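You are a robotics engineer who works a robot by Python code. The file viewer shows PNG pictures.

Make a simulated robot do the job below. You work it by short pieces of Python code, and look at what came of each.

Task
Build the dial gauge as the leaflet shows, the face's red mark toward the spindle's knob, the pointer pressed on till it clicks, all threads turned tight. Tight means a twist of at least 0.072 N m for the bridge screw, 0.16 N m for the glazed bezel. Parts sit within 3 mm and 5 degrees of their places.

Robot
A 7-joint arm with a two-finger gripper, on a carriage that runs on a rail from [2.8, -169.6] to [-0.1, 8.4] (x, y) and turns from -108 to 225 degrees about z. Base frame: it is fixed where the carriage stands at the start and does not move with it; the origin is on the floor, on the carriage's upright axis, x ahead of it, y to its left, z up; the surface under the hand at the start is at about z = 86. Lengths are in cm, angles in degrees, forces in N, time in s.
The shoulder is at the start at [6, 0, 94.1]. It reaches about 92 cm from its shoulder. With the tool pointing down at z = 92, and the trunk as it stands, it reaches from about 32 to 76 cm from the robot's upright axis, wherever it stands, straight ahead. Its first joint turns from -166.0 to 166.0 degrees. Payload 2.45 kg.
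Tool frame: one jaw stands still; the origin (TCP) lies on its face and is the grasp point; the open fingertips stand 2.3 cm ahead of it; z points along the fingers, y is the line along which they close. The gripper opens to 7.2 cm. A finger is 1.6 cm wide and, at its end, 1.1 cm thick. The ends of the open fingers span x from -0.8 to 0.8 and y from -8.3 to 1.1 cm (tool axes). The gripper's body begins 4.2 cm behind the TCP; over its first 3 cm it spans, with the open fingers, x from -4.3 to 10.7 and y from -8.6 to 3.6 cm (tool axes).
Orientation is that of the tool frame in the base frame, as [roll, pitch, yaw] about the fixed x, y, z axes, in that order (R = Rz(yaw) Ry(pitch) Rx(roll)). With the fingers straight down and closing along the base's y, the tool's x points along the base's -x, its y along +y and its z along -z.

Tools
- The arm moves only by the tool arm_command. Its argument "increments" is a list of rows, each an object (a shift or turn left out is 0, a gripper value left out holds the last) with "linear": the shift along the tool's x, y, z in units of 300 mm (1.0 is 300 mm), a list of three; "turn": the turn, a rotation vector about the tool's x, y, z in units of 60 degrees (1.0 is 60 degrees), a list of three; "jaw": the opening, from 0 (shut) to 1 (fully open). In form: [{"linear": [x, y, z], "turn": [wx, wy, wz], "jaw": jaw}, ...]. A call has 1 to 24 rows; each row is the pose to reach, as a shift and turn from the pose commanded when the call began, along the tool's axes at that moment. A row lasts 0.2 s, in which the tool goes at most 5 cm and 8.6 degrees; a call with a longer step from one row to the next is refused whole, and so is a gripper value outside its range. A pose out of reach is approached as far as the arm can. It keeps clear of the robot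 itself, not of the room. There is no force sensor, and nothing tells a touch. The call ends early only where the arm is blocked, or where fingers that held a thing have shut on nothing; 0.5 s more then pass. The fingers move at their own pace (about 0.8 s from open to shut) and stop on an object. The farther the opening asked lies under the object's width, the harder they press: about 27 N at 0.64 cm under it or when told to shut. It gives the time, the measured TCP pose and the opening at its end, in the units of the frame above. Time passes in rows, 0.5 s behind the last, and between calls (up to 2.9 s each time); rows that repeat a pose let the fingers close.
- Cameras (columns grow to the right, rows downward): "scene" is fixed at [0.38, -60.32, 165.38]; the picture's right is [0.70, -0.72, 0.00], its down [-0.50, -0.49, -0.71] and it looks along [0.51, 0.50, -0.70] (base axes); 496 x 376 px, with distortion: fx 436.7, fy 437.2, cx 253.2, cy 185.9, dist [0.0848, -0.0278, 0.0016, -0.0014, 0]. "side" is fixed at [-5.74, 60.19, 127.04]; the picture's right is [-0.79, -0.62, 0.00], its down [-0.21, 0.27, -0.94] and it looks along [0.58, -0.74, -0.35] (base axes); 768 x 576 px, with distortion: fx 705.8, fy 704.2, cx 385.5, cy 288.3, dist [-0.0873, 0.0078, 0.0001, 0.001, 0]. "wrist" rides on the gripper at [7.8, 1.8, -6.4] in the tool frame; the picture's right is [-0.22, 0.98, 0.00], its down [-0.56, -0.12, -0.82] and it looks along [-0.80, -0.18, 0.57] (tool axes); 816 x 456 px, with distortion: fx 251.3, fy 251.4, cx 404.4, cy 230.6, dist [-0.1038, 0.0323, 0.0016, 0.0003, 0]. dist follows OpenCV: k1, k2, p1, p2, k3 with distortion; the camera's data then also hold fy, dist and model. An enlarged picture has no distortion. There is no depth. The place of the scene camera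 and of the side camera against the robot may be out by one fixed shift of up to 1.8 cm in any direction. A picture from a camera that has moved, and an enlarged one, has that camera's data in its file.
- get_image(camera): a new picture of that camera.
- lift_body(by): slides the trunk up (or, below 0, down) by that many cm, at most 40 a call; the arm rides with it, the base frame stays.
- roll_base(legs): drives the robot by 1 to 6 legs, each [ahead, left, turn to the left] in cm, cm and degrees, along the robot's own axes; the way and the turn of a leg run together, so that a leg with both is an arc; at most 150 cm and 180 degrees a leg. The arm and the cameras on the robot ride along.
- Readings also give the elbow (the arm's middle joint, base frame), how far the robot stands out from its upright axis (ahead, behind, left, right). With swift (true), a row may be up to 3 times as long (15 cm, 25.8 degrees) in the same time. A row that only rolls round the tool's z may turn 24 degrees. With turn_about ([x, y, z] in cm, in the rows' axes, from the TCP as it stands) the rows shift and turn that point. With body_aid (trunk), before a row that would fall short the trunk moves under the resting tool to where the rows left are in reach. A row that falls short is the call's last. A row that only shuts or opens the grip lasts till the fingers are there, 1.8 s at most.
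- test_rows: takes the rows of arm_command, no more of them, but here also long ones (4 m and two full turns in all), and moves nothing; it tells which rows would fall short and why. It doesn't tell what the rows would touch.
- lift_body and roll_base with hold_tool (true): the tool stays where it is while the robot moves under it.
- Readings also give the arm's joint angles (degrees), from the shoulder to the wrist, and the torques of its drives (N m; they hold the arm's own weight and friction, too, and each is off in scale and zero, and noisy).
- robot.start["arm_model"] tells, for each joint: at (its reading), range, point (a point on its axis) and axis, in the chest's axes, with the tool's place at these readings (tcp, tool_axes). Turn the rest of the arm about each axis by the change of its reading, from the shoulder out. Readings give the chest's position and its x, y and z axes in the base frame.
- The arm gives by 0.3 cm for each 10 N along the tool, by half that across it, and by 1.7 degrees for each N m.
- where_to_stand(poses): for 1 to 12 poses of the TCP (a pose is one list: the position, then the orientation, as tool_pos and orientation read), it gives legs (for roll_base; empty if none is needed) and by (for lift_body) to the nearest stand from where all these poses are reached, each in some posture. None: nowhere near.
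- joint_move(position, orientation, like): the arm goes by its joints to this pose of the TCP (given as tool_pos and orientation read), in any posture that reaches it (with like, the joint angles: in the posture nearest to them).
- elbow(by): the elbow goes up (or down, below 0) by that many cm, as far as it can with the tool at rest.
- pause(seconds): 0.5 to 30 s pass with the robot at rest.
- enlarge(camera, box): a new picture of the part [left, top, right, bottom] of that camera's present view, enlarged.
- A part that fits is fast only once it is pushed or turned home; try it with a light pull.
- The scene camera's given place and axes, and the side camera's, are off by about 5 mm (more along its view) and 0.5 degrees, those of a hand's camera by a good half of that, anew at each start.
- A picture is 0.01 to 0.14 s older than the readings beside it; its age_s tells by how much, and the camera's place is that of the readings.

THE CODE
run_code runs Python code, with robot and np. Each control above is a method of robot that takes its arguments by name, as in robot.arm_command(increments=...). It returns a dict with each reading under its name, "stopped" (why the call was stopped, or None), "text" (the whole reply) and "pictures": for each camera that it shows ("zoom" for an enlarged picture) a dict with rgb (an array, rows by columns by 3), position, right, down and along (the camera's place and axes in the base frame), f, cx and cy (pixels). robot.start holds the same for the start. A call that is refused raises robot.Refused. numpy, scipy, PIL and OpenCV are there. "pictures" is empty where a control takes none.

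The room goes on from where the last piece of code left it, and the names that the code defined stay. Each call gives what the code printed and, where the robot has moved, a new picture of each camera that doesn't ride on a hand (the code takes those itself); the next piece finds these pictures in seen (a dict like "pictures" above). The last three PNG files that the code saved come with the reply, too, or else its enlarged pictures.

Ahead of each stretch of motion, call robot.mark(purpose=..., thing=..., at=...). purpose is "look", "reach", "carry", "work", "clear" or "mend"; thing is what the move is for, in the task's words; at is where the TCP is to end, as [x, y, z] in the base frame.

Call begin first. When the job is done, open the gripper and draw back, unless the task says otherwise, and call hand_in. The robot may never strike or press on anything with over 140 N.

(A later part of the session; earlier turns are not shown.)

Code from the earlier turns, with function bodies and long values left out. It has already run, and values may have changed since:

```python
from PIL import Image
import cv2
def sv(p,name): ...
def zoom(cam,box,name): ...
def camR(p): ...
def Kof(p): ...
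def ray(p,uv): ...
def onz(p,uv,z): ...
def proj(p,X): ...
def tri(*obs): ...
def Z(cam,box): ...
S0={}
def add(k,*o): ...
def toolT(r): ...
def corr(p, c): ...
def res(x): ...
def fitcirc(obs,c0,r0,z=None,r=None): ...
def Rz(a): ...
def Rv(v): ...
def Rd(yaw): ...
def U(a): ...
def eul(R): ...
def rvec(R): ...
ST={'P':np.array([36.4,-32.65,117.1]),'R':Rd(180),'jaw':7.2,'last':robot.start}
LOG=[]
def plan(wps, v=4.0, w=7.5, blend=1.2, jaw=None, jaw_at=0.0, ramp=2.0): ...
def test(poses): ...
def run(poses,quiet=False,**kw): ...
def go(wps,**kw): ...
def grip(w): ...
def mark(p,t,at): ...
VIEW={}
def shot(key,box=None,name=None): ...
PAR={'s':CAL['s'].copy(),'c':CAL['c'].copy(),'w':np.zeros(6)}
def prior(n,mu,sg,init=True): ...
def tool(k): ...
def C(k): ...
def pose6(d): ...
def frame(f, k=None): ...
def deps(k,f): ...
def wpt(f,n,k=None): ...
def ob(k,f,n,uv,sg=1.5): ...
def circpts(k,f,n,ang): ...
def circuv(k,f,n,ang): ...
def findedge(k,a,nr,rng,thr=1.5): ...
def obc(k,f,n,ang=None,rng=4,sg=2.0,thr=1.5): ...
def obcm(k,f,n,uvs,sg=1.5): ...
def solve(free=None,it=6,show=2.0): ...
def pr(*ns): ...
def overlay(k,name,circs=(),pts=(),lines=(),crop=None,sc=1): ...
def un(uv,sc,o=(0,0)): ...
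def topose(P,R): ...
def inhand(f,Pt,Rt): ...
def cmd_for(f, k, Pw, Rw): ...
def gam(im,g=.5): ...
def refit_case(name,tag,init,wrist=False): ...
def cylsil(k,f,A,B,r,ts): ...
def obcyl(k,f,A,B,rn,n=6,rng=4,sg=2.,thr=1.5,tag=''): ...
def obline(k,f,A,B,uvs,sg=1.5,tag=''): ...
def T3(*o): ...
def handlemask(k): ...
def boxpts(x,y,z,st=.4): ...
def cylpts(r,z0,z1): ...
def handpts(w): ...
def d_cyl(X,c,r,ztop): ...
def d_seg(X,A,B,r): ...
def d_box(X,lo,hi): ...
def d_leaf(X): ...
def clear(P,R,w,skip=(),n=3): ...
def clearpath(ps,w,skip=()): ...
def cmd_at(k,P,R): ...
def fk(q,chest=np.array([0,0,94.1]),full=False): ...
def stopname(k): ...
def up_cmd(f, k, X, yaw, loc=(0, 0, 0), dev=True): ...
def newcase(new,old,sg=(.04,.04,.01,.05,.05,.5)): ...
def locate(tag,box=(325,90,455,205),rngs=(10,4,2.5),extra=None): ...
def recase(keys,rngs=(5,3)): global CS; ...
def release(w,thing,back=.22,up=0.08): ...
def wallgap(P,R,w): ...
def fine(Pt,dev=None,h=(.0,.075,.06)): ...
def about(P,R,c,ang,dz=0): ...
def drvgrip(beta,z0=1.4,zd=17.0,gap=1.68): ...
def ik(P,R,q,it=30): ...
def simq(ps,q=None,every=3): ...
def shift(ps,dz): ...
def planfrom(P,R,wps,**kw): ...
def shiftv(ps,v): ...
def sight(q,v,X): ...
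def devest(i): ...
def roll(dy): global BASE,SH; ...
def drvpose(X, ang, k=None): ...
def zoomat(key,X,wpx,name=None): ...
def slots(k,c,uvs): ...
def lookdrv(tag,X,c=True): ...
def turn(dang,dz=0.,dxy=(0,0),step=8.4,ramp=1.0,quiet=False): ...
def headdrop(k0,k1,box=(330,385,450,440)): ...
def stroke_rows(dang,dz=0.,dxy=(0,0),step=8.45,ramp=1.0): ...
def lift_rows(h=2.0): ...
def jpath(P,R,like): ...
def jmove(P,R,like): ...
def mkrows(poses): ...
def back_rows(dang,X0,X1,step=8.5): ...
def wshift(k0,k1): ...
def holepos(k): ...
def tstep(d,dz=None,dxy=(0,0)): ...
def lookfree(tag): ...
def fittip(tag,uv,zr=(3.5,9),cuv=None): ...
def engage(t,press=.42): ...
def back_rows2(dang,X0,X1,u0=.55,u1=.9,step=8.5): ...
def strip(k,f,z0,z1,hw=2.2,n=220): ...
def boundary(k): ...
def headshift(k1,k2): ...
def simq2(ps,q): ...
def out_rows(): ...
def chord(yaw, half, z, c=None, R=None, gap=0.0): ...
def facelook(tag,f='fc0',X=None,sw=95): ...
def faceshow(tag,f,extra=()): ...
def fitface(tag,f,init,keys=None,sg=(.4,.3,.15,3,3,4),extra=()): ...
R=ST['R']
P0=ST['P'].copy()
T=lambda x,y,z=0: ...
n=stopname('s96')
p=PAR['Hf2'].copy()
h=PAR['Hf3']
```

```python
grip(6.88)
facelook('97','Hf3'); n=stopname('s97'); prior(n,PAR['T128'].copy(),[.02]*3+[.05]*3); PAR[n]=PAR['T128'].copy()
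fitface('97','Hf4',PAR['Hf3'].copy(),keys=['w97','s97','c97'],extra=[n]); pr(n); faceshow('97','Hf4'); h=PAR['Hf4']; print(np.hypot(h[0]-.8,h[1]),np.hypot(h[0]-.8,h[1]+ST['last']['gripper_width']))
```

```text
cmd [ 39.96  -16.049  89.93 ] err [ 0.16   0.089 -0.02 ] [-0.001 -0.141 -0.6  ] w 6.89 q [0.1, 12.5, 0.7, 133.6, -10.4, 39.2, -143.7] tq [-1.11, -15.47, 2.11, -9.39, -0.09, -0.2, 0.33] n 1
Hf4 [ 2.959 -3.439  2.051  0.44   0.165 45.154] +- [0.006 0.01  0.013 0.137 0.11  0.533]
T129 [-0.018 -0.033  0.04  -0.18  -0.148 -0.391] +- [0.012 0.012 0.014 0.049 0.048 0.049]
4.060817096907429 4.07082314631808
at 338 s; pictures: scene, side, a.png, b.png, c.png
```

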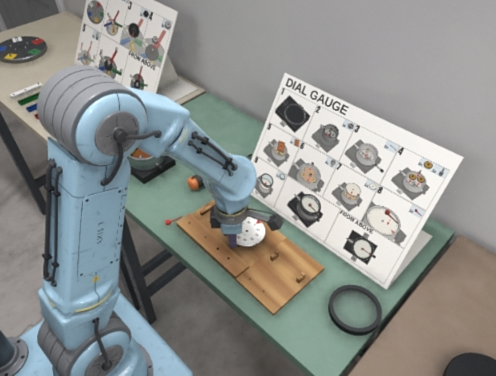

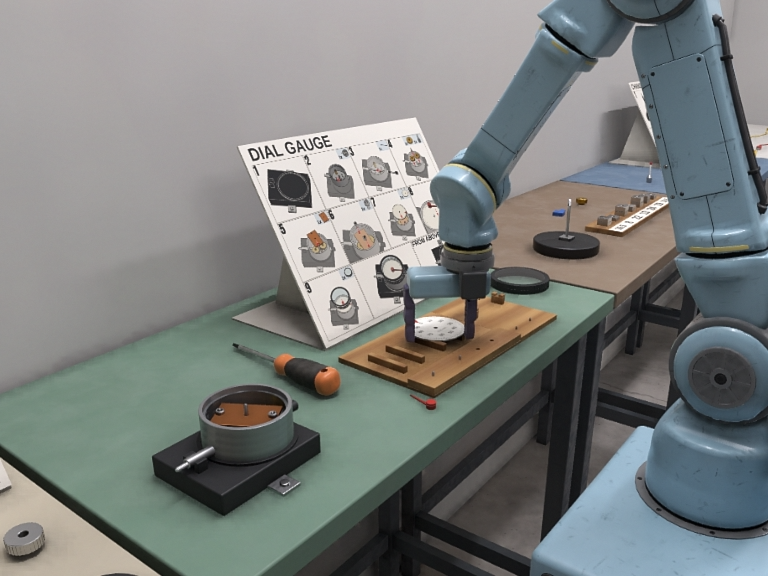

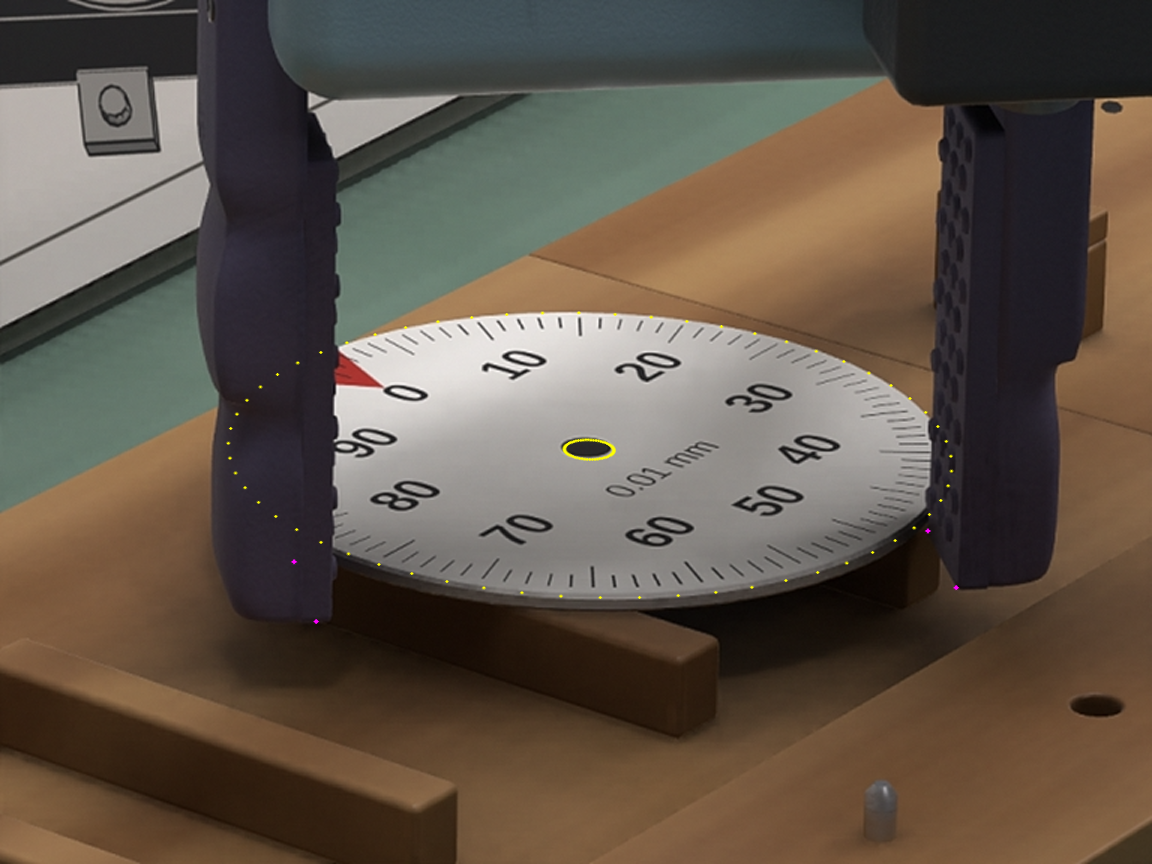

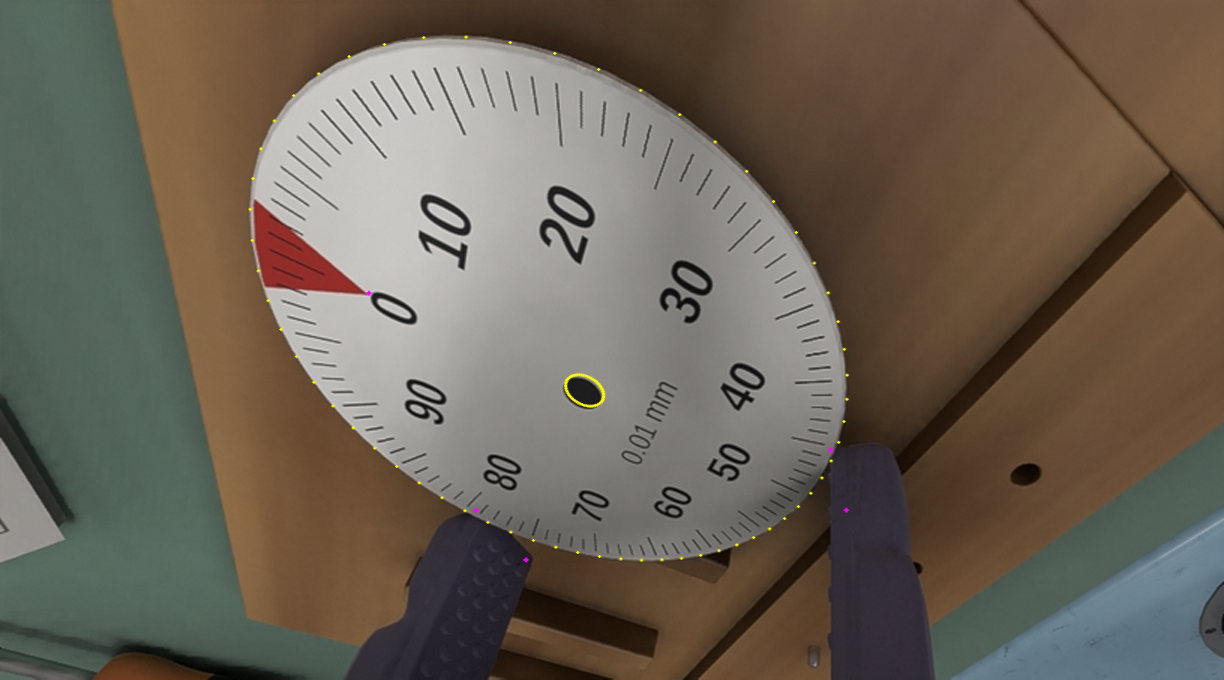

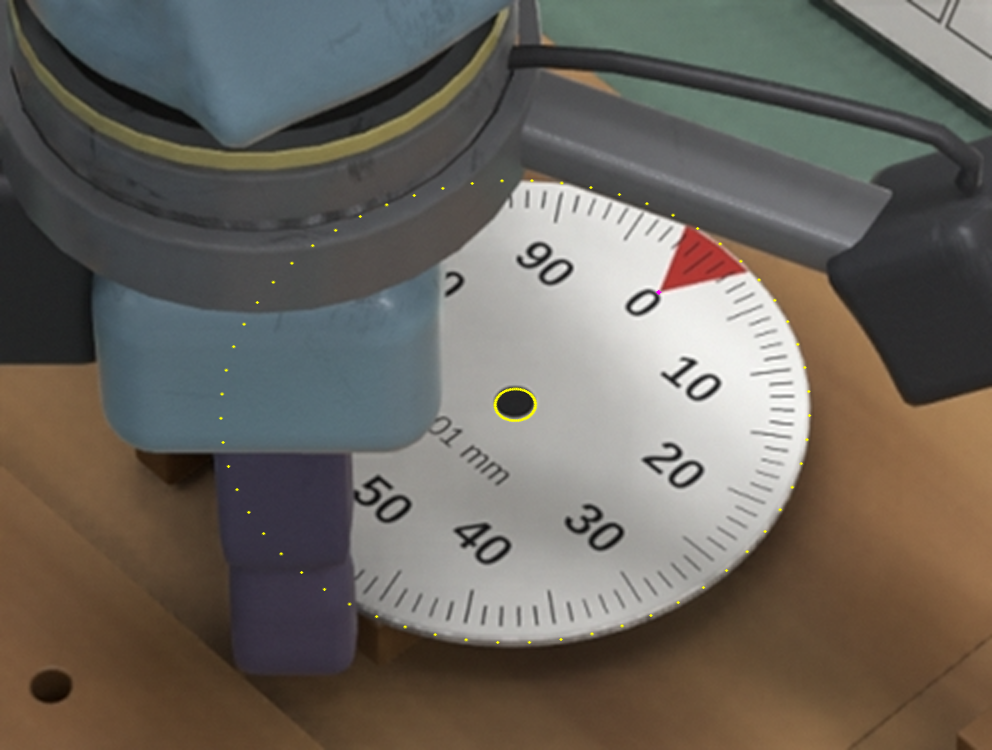

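```python
print(onz(C('s97'),[un(p,1.5) for p in [(682,660),(717,637),(620,612),(500,607)]],87.78)); print(onz(C('c91f'),[un(p,2) for p in [(368,648),(412,679),(133,440),(165,422)]],87.78))
prior('fc1',topose(*frame('Hf4','s97')),[.05]*3+[.2,.2,1]); PAR['fc1'][3:5]=0
fitface('97','fc1',PAR['fc1'].copy(),keys=['w97','s97','c97'],sg=(.1,.1,.02,.1,.1,2),extra=[stopname('s97')])
def faceyaw(k,f):
    # compare with the first scene picture's unrolled dial
    def unroll(k,f):
        rs=np.linspace(2.0,3.9,40); an=np.arange(0,360,.25); uv=np.array([proj(C(k),circpts(k,f,np.array([0,0,0,r]),an)) for r in rs]).astype(np.float32)
        g=cv2.remap(S0[k]['rgb'].astype(np.float32)[...,1],uv[...,0],uv[...,1],cv2.INTER_CUBIC); b=cv2.dilate(cv2.GaussianBlur(g,(0,0),2),np.ones((15,61))); ok=cv2.erode((b>.6*np.percentile(b,80)).astype(np.uint8),np.ones((15,91)))
        return np.clip(1-g/np.maximum(b,1),0,1)*ok
    A=unroll('c91f','fc0'); B=unroll(k,f); A-=A.mean(1,keepdims=True)
    cc=np.fft.irfft(np.fft.rfft(B,axis=1)*np.conj(np.fft.rfft(A,axis=1)),axis=1).sum(0); i=cc.argmax(); return ((i*.25+180)%360)-180
print([faceyaw(k,'fc1') for k in('w97','s97','c97')],[faceyaw(k,'fc0') for k in('w92','s92','c92')])
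```

```text
[[ 40.591 -11.854  87.78 ]
 [ 40.62  -12.592  87.78 ]
 [ 41.836 -12.499  87.78 ]
 [ 42.963 -11.805  87.78 ]]
[[ 40.329 -16.44   87.78 ]
 [ 40.378 -17.162  87.78 ]
 [ 40.522 -12.004  87.78 ]
 [ 40.998 -12.077  87.78 ]]
fc1 [ 44.478 -15.782  87.926   0.078  -0.114  -0.265] +- [0.008 0.008 0.006 0.074 0.078 0.57 ]
[np.float64(-0.25), np.float64(-2.75), np.float64(-0.25)] [np.float64(0.25), np.float64(-2.25), np.float64(0.0)]
at 338 s; pictures: none, as the robot has not moved
```

```python
FC=PAR['fc1'][:3].copy(); yt=-0.5-33.75
def rail_d(X):
    out=[]
    for c in([40.6,-12.23],[40.36,-16.8]):
        L=(X[:,:2]-c)@Rz(-1.6)[:2,:2]; d=np.c_[np.maximum(-L[:,0],L[:,0]-7.7),np.abs(L[:,1])-.37]; out.append((np.linalg.norm(np.maximum(d,0),axis=1)+np.minimum(d.max(1),0)).min())
    return np.round(out,2)
Pt,Rt=tool('s97'); print(Pt,eul(Rt)); y0=eul(Rt)[2]
def fork(yaw,x,y=-3.6):
    Rt=Rd(yaw); P=FC-Rt@np.array([x,y,0]); P[2]=Pt[2]; return P,Rt
way=[fork(y0,3.05,-3.55),fork(y0+2,3.15),fork(yt-3,3.15),fork(yt,3.05),fork(yt,2.8),fork(yt,2.6),fork(yt,2.52)]
for P,R in way:
    hp=handpts(7.2); print(np.round(P,2),rail_d(P+np.r_[hp['fix'],hp['mov']]@R.T))
```

```text
[ 39.942 -16.088  89.968] [179.967  -0.238 -45.394]
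[ 39.81 -16.1   89.97] [ 0.38 -0.01]
[ 39.72 -16.23  89.97] [0.44 0.06]
[ 39.79 -16.74  89.97] [0.48 0.05]
[ 39.93 -17.04  89.97] [0.43 0.13]
[ 40.14 -17.18  89.97] [0.3  0.13]
[ 40.3  -17.29  89.97] [0.19 0.13]
[ 40.37 -17.34  89.97] [0.15 0.16]
at 338 s; pictures: none, as the robot has not moved
```

```python
way=[fork(y0,3.08,-3.65),fork(y0+2,3.22,-3.7),fork(yt-3,3.22,-3.7),fork(yt,3.1,-3.66),fork(yt,2.82,-3.62),fork(yt,2.62),fork(yt,2.52)]
for P,R in way: print(np.round(P,2),rail_d(P+np.r_[hp['fix'],hp['mov']]@R.T))
ps=[cmd_at('s97',P,R)+(None,) for P,R in way]; ps[0]=ps[0][:2]+(7.2,)
mark('mend','face',ps[-1][0]); run(ps)
facelook('98','fc1'); n=stopname('s98'); prior(n,PAR['T129'].copy(),[.1]*3+[.1,.1,.3]); PAR[n]=PAR['T129'].copy()
p=PAR['Hf4'].copy(); p[:2]=2.72,-3.6; p[5]=33.75
fitface('98','Hf5',p,keys=['w98','s98','c98'],extra=[n]); pr(n); faceshow('98','Hf5'); h=PAR['Hf5']; print(np.hypot(h[0]-.8,h[1]),np.hypot(h[0]-.8,h[1]+7.2),faceyaw('w98','Hf5'))
```

```text
[ 39.72 -16.15  89.97] [0.33 0.08]
[ 39.6  -16.26  89.97] [0.41 0.18]
[ 39.68 -16.78  89.97] [0.44 0.1 ]
[ 39.86 -17.06  89.97] [0.41 0.2 ]
[ 40.11 -17.19  89.97] [0.29 0.15]
[ 40.29 -17.28  89.97] [0.2  0.13]
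[ 40.37 -17.34  89.97] [0.15 0.16]
cmd [ 40.388 -17.302  89.93 ] err [0.152 0.162 0.1  ] [-0.192 -0.144 -0.544] w 7.21 q [3.8, 13.0, 2.7, 132.9, -11.3, 39.5, -156.1] tq [-0.88, -15.83, 2.48, -9.38, -0.03, -0.25, 0.33] n 7
Traceback (most recent call last):
  File "code156", line 7, in <module>
    fitface('98','Hf5',p,keys=['w98','s98','c98'],extra=[n]); pr(n); faceshow('98','Hf5'); h=PAR['Hf5']; print(np.hypot(h[0]-.8,h[1]),np.hypot(h[0]-.8,h[1]+7.2),faceyaw('w98','Hf5'))
    ~~~~~~~^^^^^^^^^^^^^^^^^^^^^^^^^^^^^^^^^^^^^^^^^^^^^^^^^
  File "code150", line 9, in fitface
    for k in keys: ob(k,f,'o0',holeuv(k),2)
                               ~~~~~~^^^
  File "code150", line 7, in holeuv
    u,v=np.round(uv).astype(int); sub=im[max(0,v-r):v+r,max(0,u-r):u+r]; m=sub<.45*np.percentile(sub,80); n,l,st,c=cv2.connectedComponentsWithStats(m.astype(np.uint8)); i=1+st[1:,4].argmax(); return c[i]+[max(0,u-r),max(0,v-r)]
                                                                                                                                                                             ~~~~~~~~~~~~~~~^^
ValueError: attempt to get argmax of an empty sequence
at 339 s; pictures: scene, side, 658_zoom.png, 659_zoom.png, 660_zoom.png
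```

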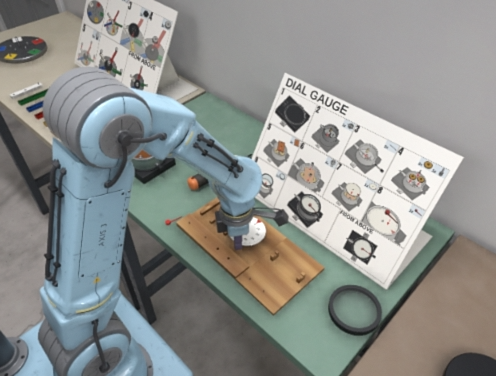

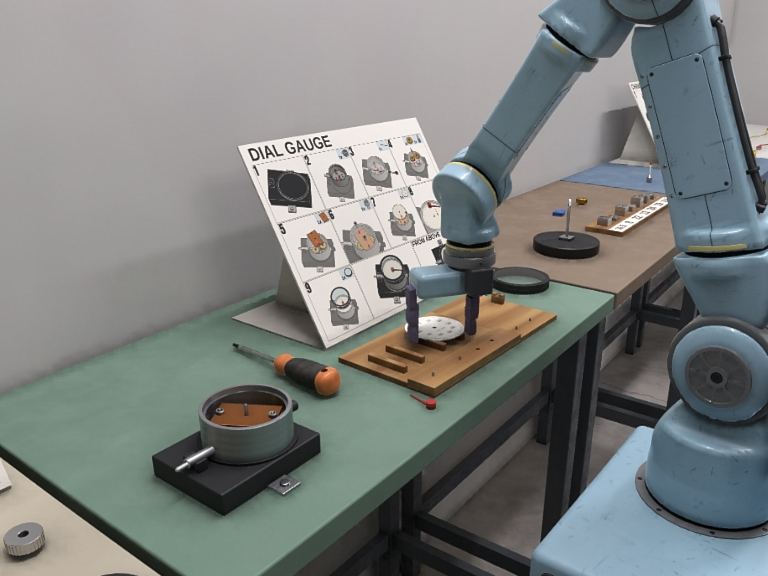

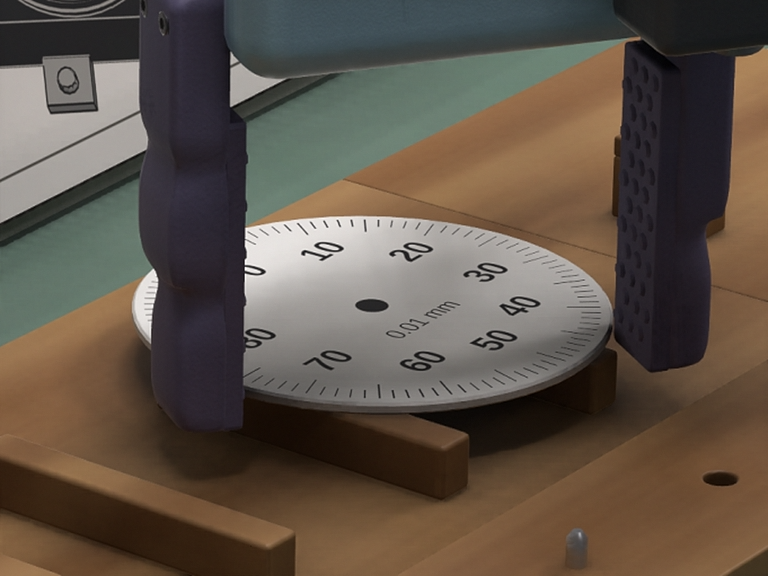

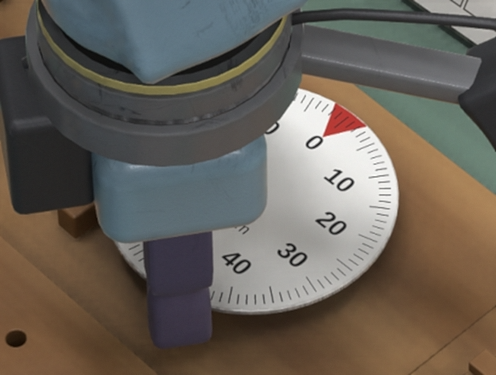

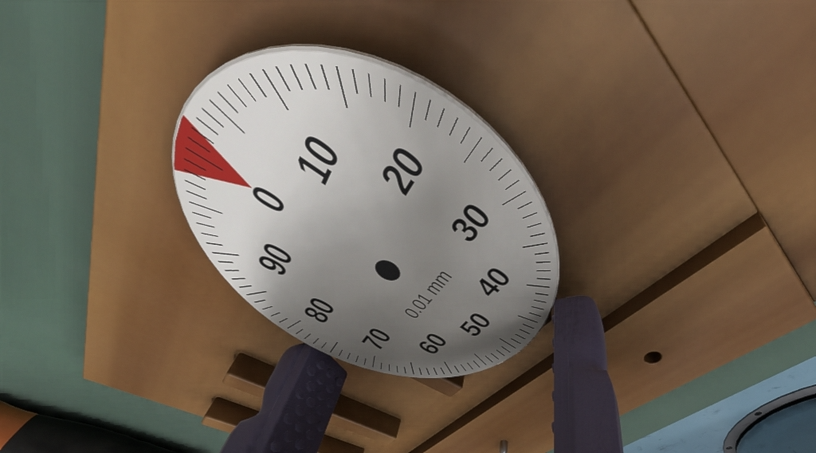

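```python
fitface('98','Hf5',p,keys=['w98','s98'],extra=[n]); pr(n); h=PAR['Hf5']; dy_=faceyaw('w98','Hf5'); print(np.hypot(h[0]-.8,h[1]),np.hypot(h[0]-.8,h[1]+7.2),dy_)
assert abs(h[5]+dy_-33.75)<3
grip(6.85)
facelook('99','Hf5'); n=stopname('s99'); prior(n,PAR['T130'].copy(),[.02]*3+[.05]*3); PAR[n]=PAR['T130'].copy()
fitface('99','Hf6',PAR['Hf5'].copy(),keys=['w99','s99'],extra=[n]); pr(n); faceshow('99','Hf6')
```

```text
Hf5 [ 2.742 -3.605  2.056 -0.033 -0.058 34.964] +- [0.007 0.013 0.018 0.172 0.142 0.791]
T130 [ 0.052  0.049  0.008 -0.25  -0.16  -0.35 ] +- [0.049 0.072 0.043 0.096 0.096 0.297]
4.094762717453354 4.0862765689566105 -0.5
cmd [ 40.388 -17.302  89.93 ] err [0.152 0.152 0.1  ] [-0.192 -0.144 -0.544] w 6.85 q [3.8, 12.9, 2.7, 132.9, -11.2, 39.5, -156.2] tq [-0.92, -15.97, 2.47, -9.6, -0.03, -0.29, 0.28] n 1
Hf6 [ 2.891 -3.532  2.038  0.04  -0.087 34.96 ] +- [0.007 0.01  0.013 0.155 0.122 0.764]
T131 [ 0.033  0.043 -0.003 -0.274 -0.149 -0.35 ] +- [0.014 0.018 0.015 0.049 0.049 0.05 ]
at 340 s; pictures: scene, side, a.png, b.png, c.png
```

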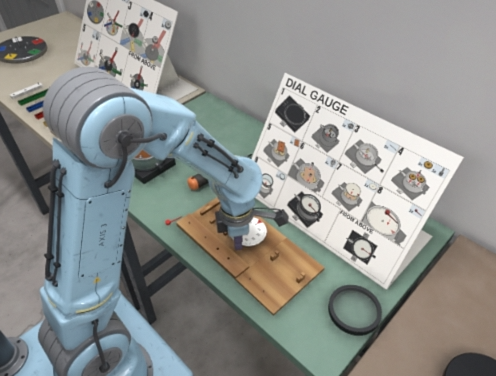

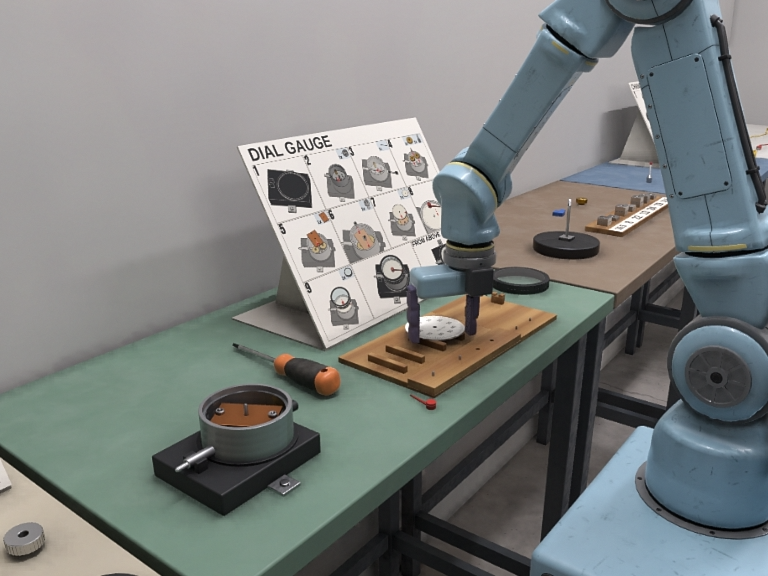

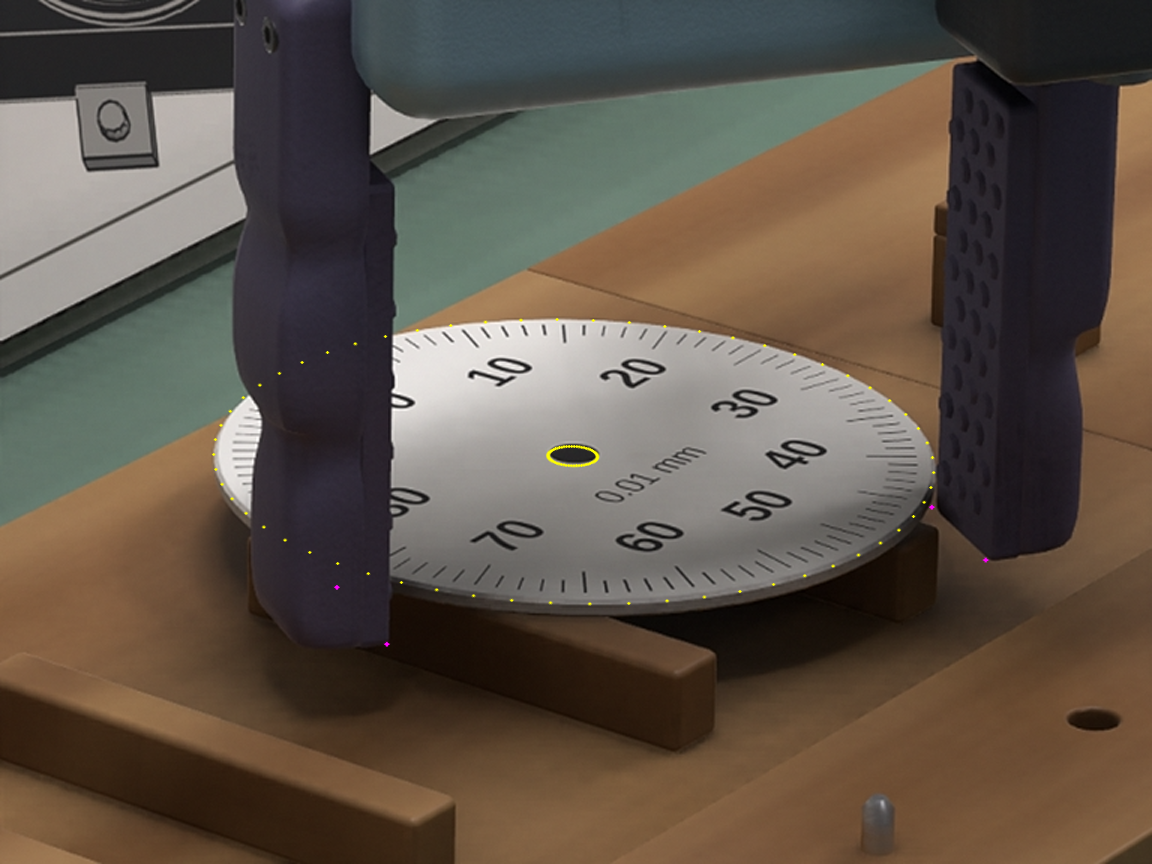

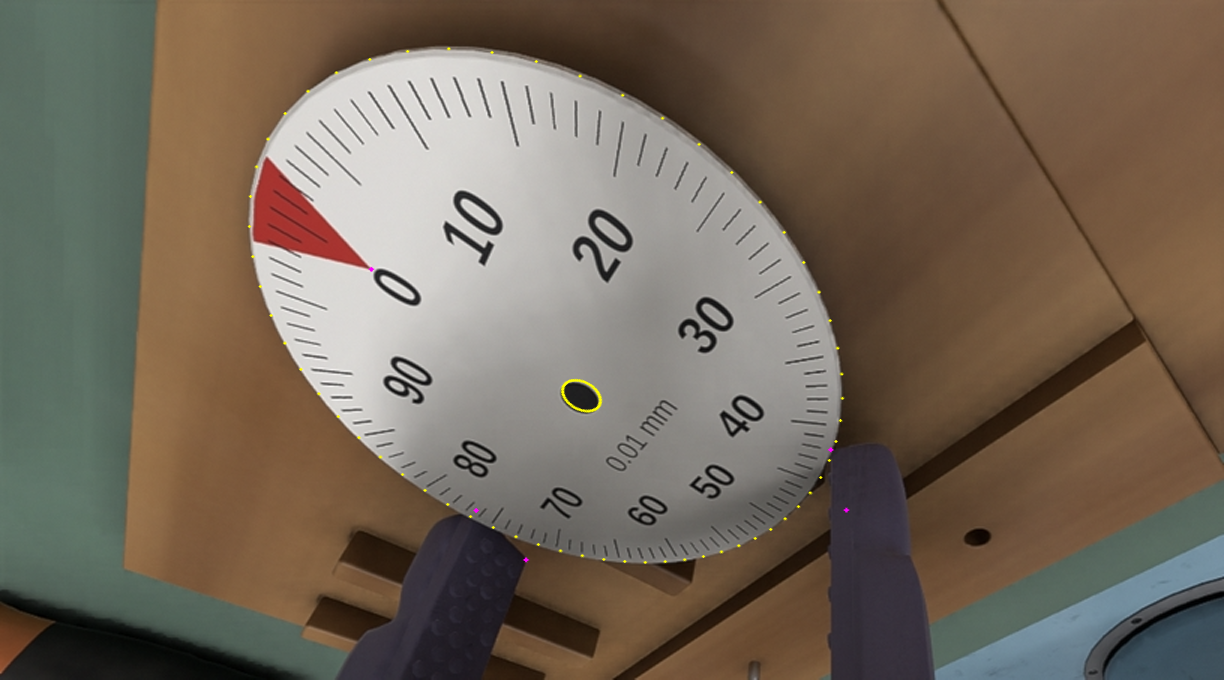

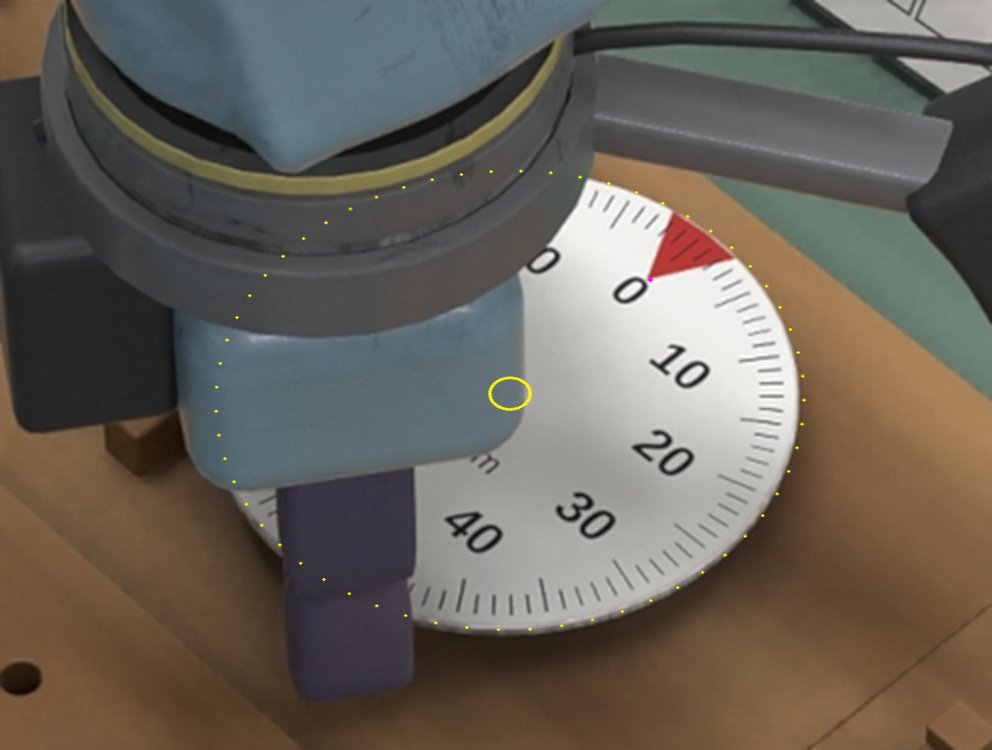

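```python
ims=[gam(cv2.resize(np.asarray(S0[k]['rgb']).astype(np.uint8)[320:452,240:380],None,fx=3,fy=3,interpolation=cv2.INTER_CUBIC),.6) for k in('w96','w97','w94','w98','w99','w95')]
Image.fromarray(np.vstack([np.hstack(ims[:3]),np.hstack(ims[3:])])).save('a.png')
def fingpos(k):
    rgb=cv2.GaussianBlur(S0[k]['rgb'].astype(np.float32),(0,0),1); d=(rgb[...,2]-rgb[...,0])/(rgb[...,2]+rgb[...,0]+1); out=[]
    for v in(400,415,430,445):
        r=d[v,280:380]; i=np.nonzero(r>-.08)[0].max(); out.append(280+i+(r[i]+.08)/(r[i]-r[i+1]))
    return np.round(out,1),round(np.mean(out),1)
for k,w in(('w93',7.2),('w96',7.19),('w98',7.21),('w97',6.89),('w94',6.78),('w95',6.47),('w99',6.85)): print(k,w,fingpos(k))
P,R=tool('s99')
for w in(7.2,7.06,6.85):
    hp=handpts(w); print(w,rail_d(P+hp['mov']@R.T))
shot('w99z',[280,180,340,230],'b.png')
```

```text
w93 7.2 (array([335.6, 329.8, 324.9, 317.7]), np.float64(327.0))
w96 7.19 (array([336.7, 329.5, 324.8, 318.6]), np.float64(327.4))
w98 7.21 (array([336.4, 329.1, 323.3, 318.1]), np.float64(326.7))
w97 6.89 (array([344.6, 337.6, 332.5, 327.1]), np.float64(335.5))
w94 6.78 (array([346.9, 340.8, 336. , 329. ]), np.float64(338.2))
w95 6.47 (array([355.2, 348.8, 344.3, 337.8]), np.float64(346.5))
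w99 6.85 (array([339.7, 333.3, 327.1, 322. ]), np.float64(330.5))
7.2 [0.23 4.8 ]
7.06 [0.11 4.69]
6.85 [-0.07  4.51]
at 340 s; pictures: a.png, b.png
```

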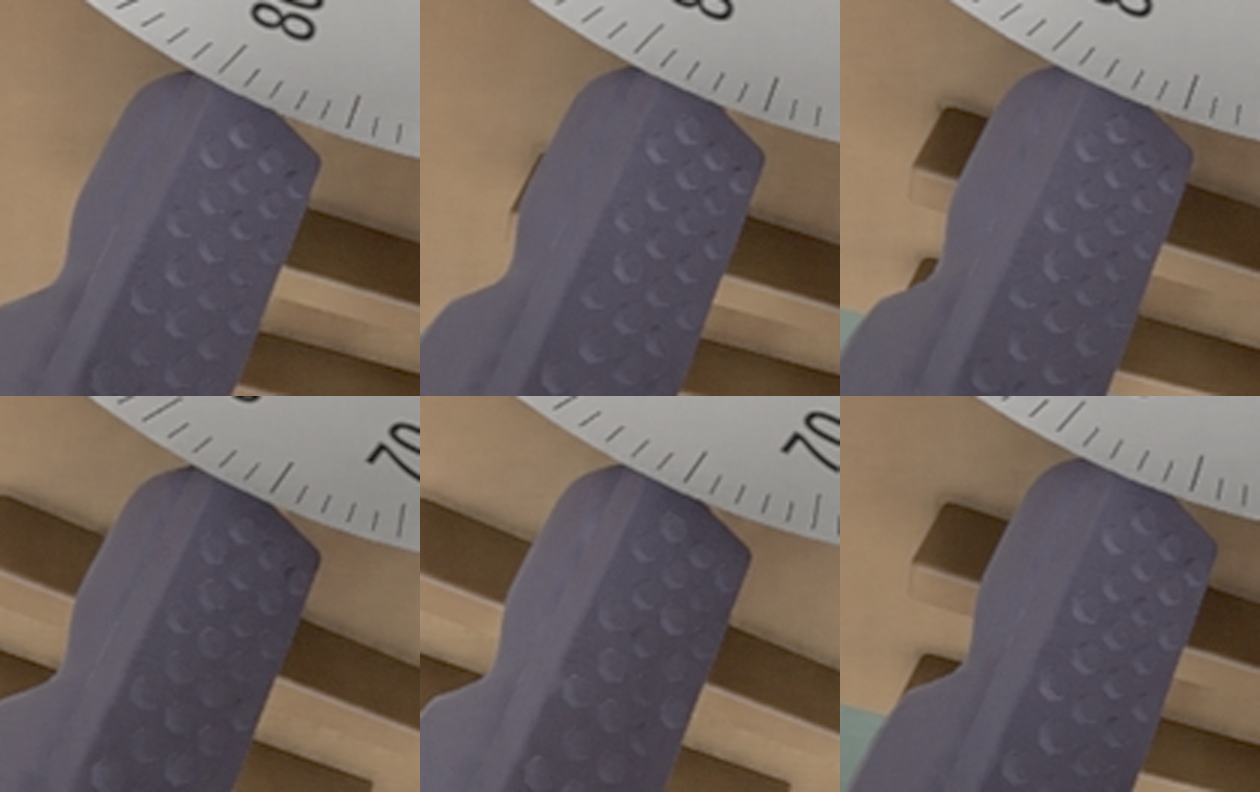

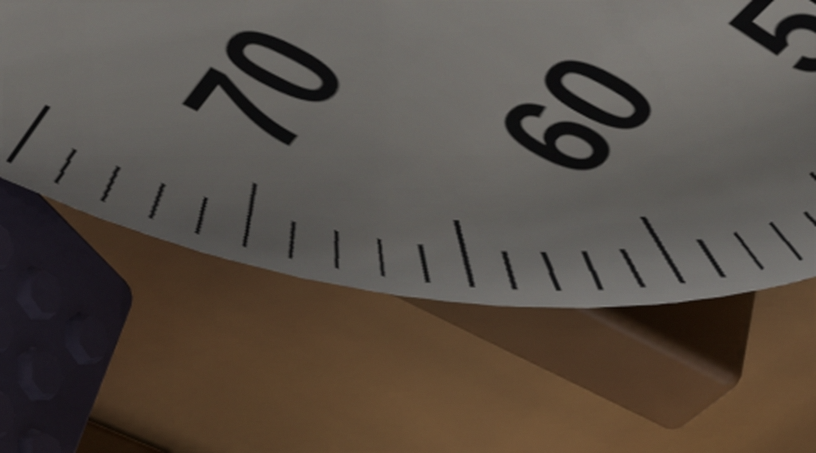

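```python
grip(6.55)
facelook('100','Hf6'); n=stopname('s100'); prior(n,PAR['T131'].copy(),[.05]*3+[.05]*3); PAR[n]=PAR['T131'].copy()
fitface('100','Hf7',PAR['Hf6'].copy(),keys=['w100','s100'],extra=[n]); pr(n); faceshow('100','Hf7'); print(fingpos('w100'))
```

```text
cmd [ 40.388 -17.302  89.93 ] err [0.152 0.172 0.1  ] [-0.109 -0.2   -0.344] w 6.58 q [3.8, 12.9, 2.8, 132.9, -11.2, 39.5, -156.3] tq [-0.19, -15.64, 2.13, -9.46, 0.02, -0.12, 0.35] n 1
STOPPED clock: 340.1
tool_pos: [40.54, -17.13, 90.03]
orientation: [-179.9, 0.0, -34.2]
gripper_width: 6.58
joint angles: [3.8, 12.9, 2.8, 132.9, -11.2, 39.5, -156.3]
joint torques: [-0.19, -15.64, 2.13, -9.46, 0.02, -0.12, 0.35]
elbow: [19.09, -17.09, 132.66]
joints allow a turn about the tool's z of: [360.0, -60.0]
trunk travel left (down, up): [-42.4, 16.6]
robot x, y, heading: [0.49, -16.63, -0.1]
stands out: [48.3, 22.8, 45.8, 174.6]
chest position: [0.23, -16.13, 94.1]
chest axes: [[1.0, -0.0016, 0.0], [0.0016, 1.0, 0.0], [0.0, 0.0, 1.0]]
stopped in row 1: the held thing left the tool; the commanded pose is now the measured one
Traceback (most recent call last):
  File "code159", line 1, in <module>
    grip(6.55)
    ~~~~^^^^^^
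  File "code12", line 51, in grip
    def grip(w): return run([(ST['P'],ST['R'],w)])
                        ~~~^^^^^^^^^^^^^^^^^^^^^^^
  File "code12", line 48, in run
    print('STOPPED',r['text']); ST['P'],ST['R']=P,R; raise RuntimeError('stopped')
                                                     ^^^^^^^^^^^^^^^^^^^^^^^^^^^^^
RuntimeError: stopped
at 340 s; pictures: scene, side
```

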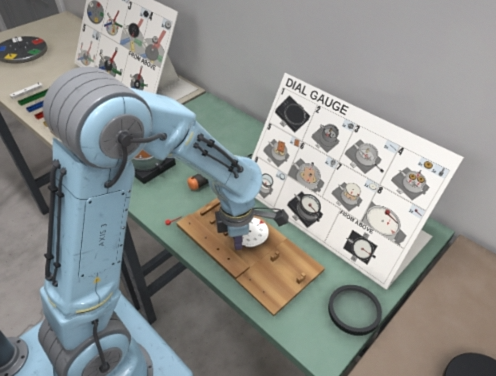

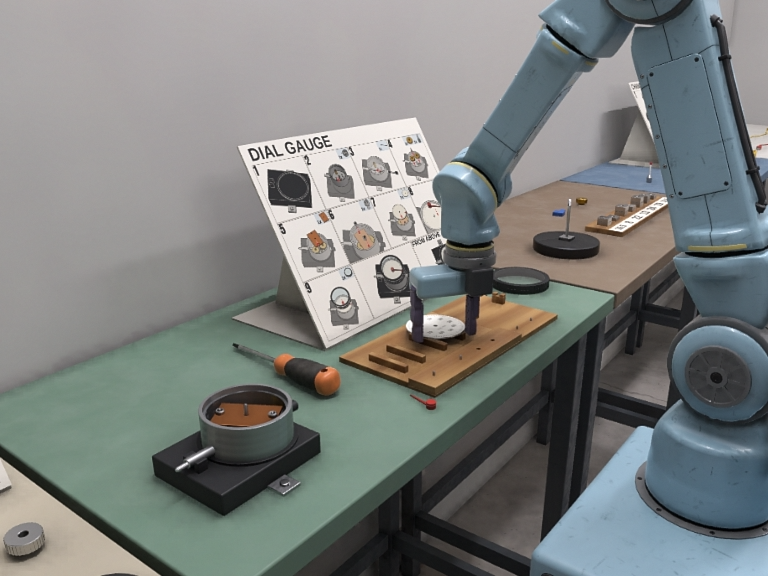

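```python
facelook('100','fc1',sw=120); n=stopname('s100'); print(ST['P'],eul(ST['R']),PAR[n])
faceshow('100','fc1'); print(fingpos('w100'))
```

```text
[ 40.54 -17.13  90.03] [-179.9    0.   -34.2] [-0.097  0.189  0.062 -0.088 -0.194 -0.203]
(array([352.6, 347.1, 340.5, 336.3]), np.float64(344.1))
at 340 s; pictures: a.png, b.png, c.png
```

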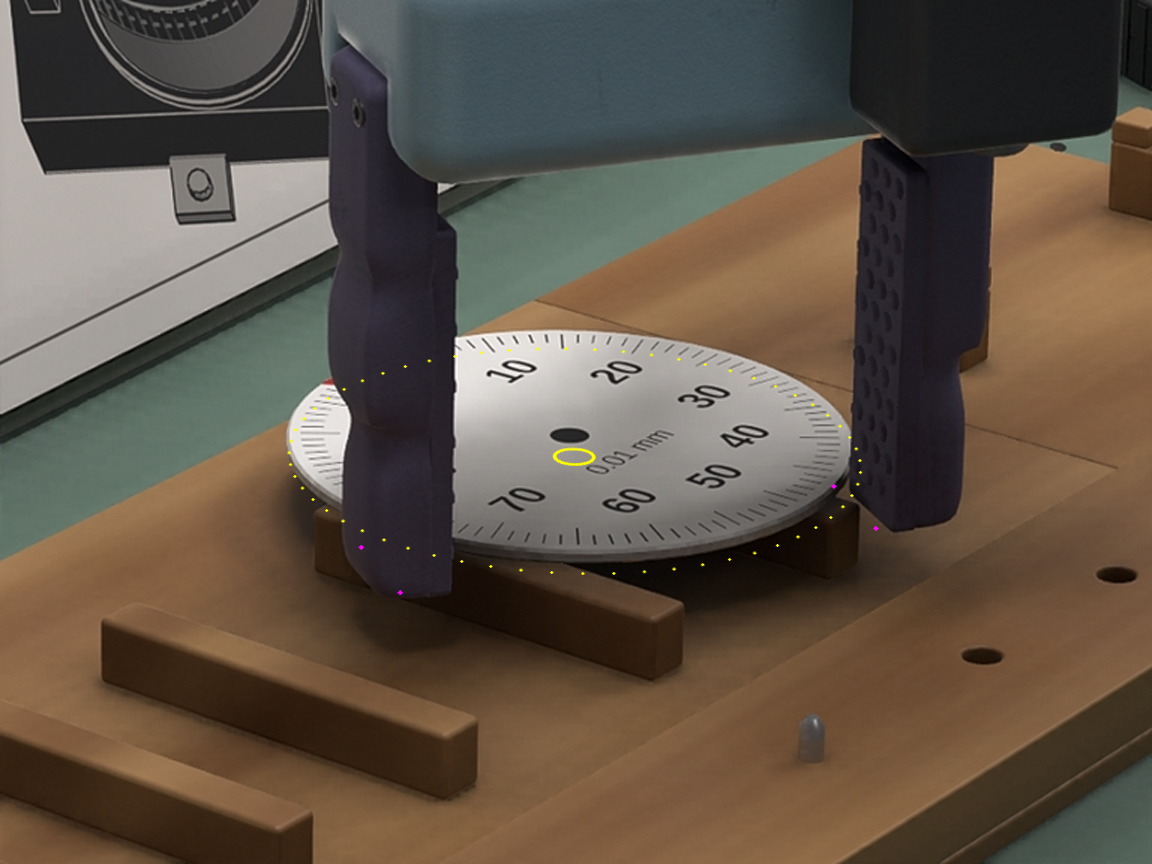

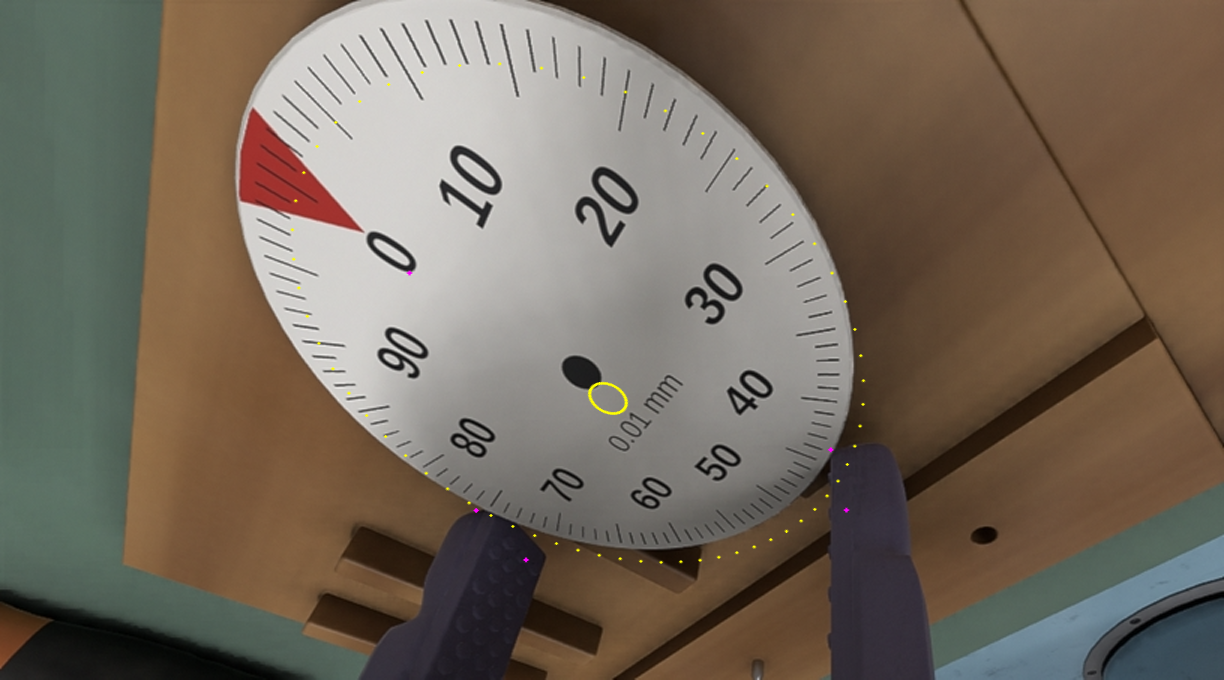

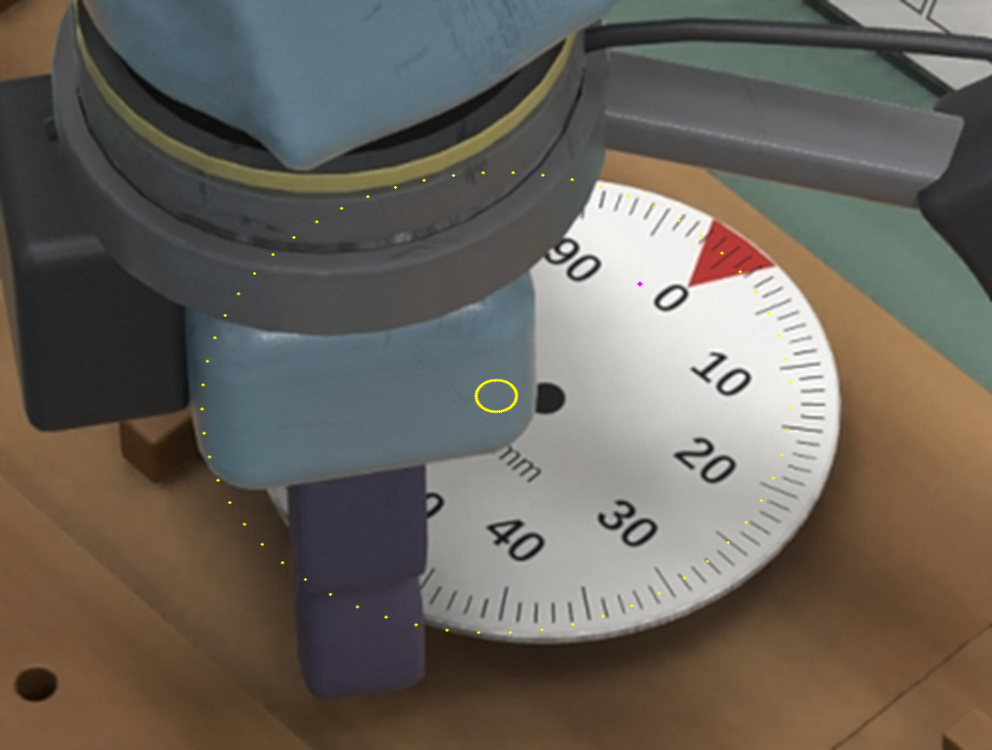

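```python
ST['P'],ST['R']=LOG[-1][0].copy(),LOG[-1][1].copy()
for k in('s100','c100','w100'): VIEW[k]=(VIEW[k][0],ST['P'].copy(),ST['R'].copy())
n=stopname('s100'); prior(n,PAR['T131'].copy(),[.08]*3+[.15]*3); PAR[n]=PAR['T131'].copy()
ob('s100','T','fixB',un((897,529),1.5),3)
p=PAR['Hf6'].copy(); p[:2]=3.25,-3.3
fitface('100','Hf7',p,keys=['w100','s100'],extra=[n]); pr(n); print(topose(*frame('Hf7','s100')))
print(onz(C('s100'),[un(p,1.5) for p in [(655,622),(683,603),(445,735),(478,715)]],87.78),onz(C('s100'),[un(p,1.5) for p in [(981,656),(1116,575)]],87.3))
print(onz(C('s99'),[un(p,1.5) for p in [(680,673),(716,651),(418,822),(456,797)]],87.78),onz(C('s99'),[un(p,1.5) for p in [(1094,719)]],87.3))
print(onz(C('s97'),[un(p,1.5) for p in [(682,660),(717,637),(419,808),(458,783)]],87.78),onz(C('s97'),[un(p,1.5) for p in [(1097,705)]],87.3))
P,R=tool('s100'); print(P+R@[.8,-6.56,2.3],P+R@[.8,0,2.3])
zoomat('s100z',P+R@[.8,-6.56,2.3],30); Image.fromarray(gam(np.asarray(S0['s100z']['rgb']).astype(np.uint8),.55)).save('a.png')
```

```text
Hf7 [ 3.284 -3.276  2.053  0.028  0.106 34.726] +- [0.008 0.011 0.016 0.193 0.187 0.723]
T132 [ 0.053  0.028  0.009 -0.37  -0.148 -0.346] +- [0.042 0.06  0.037 0.139 0.137 0.149]
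[ 44.998 -16.416  87.883  -0.096   0.068   0.523]
[[ 40.521 -11.933  87.78 ]
 [ 40.561 -12.698  87.78 ]
 [ 40.75   -7.224  87.78 ]
 [ 40.755  -7.999  87.78 ]] [[ 36.898 -14.61   87.3  ]
 [ 36.783 -18.125  87.3  ]]
[[ 40.611 -11.888  87.78 ]
 [ 40.618 -12.611  87.78 ]
 [ 40.722  -7.082  87.78 ]
 [ 40.754  -7.824  87.78 ]] [ 36.932 -14.51   87.3  ]
[[ 40.591 -11.854  87.78 ]
 [ 40.62  -12.592  87.78 ]
 [ 40.725  -7.07   87.78 ]
 [ 40.748  -7.818  87.78 ]] [ 36.923 -14.502  87.3  ]
[ 44.79  -12.305  87.624] [ 41.102 -17.73   87.641]
at 340 s; pictures: a.png
```

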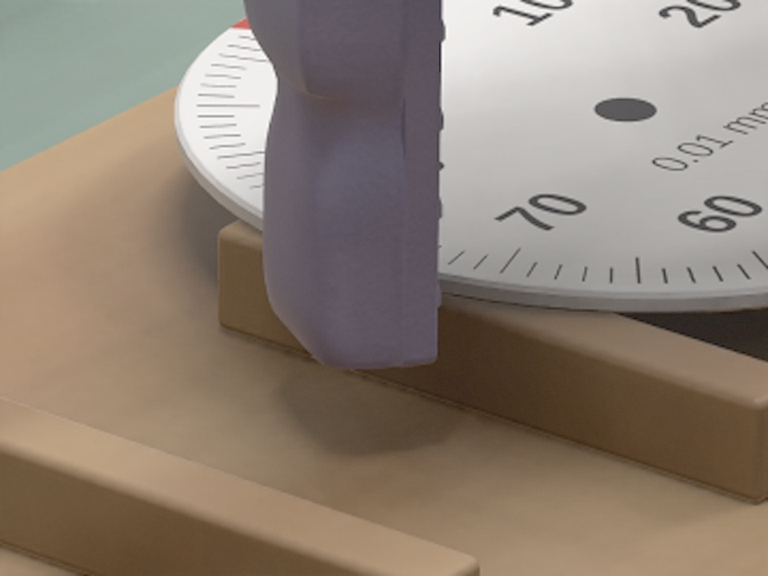

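```python
print([r['clock'] for P,R,r in LOG[-9:]])
def Kof(p): return np.array([[p['f'],0,p['cx']],[0,p['f'],p['cy']],[0,0,1]]),np.array([p['right'],p['down'],p['along']])
def warp(k,kto):
    K1,R1=Kof(S0[k]); K2,R2=Kof(S0[kto]); H=K2@R2@R1.T@np.linalg.inv(K1); h,w=S0[kto]['rgb'].shape[:2]
    return cv2.warpPerspective(np.asarray(S0[k]['rgb']).astype(np.uint8),H,(w,h),flags=cv2.INTER_CUBIC)
A=warp('w99','w99z'); B=np.asarray(S0['w99z']['rgb']).astype(np.uint8)
Image.fromarray(np.vstack([gam(A,.7),gam(B,.55)])).save('a.png'); print({k:v for k,v in S0['w99z'].items() if k!='rgb'},{k:v for k,v in S0['w99'].items() if k!='rgb'})
```

```text
[333.0, 334.2, 334.8, 335.4, 336.9, 337.5, 339.2, 339.6, 340.1]
{'position': array([ 45.91, -23.  ,  96.44]), 'right': array([-0.73 , -0.683,  0.001]), 'down': array([-0.392,  0.42 ,  0.819]), 'along': array([-0.559,  0.598, -0.574]), 'f': 2205.3, 'cx': 1254.9, 'cy': 458.3, 'age_s': 0.126} {'position': array([ 45.91, -23.  ,  96.44]), 'right': array([-0.73 , -0.683,  0.001]), 'down': array([-0.392,  0.42 ,  0.819]), 'along': array([-0.559,  0.598, -0.574]), 'f': 401.9, 'cx': 555.2, 'cy': 402.5, 'age_s': 0.126}
at 340 s; pictures: a.png
```

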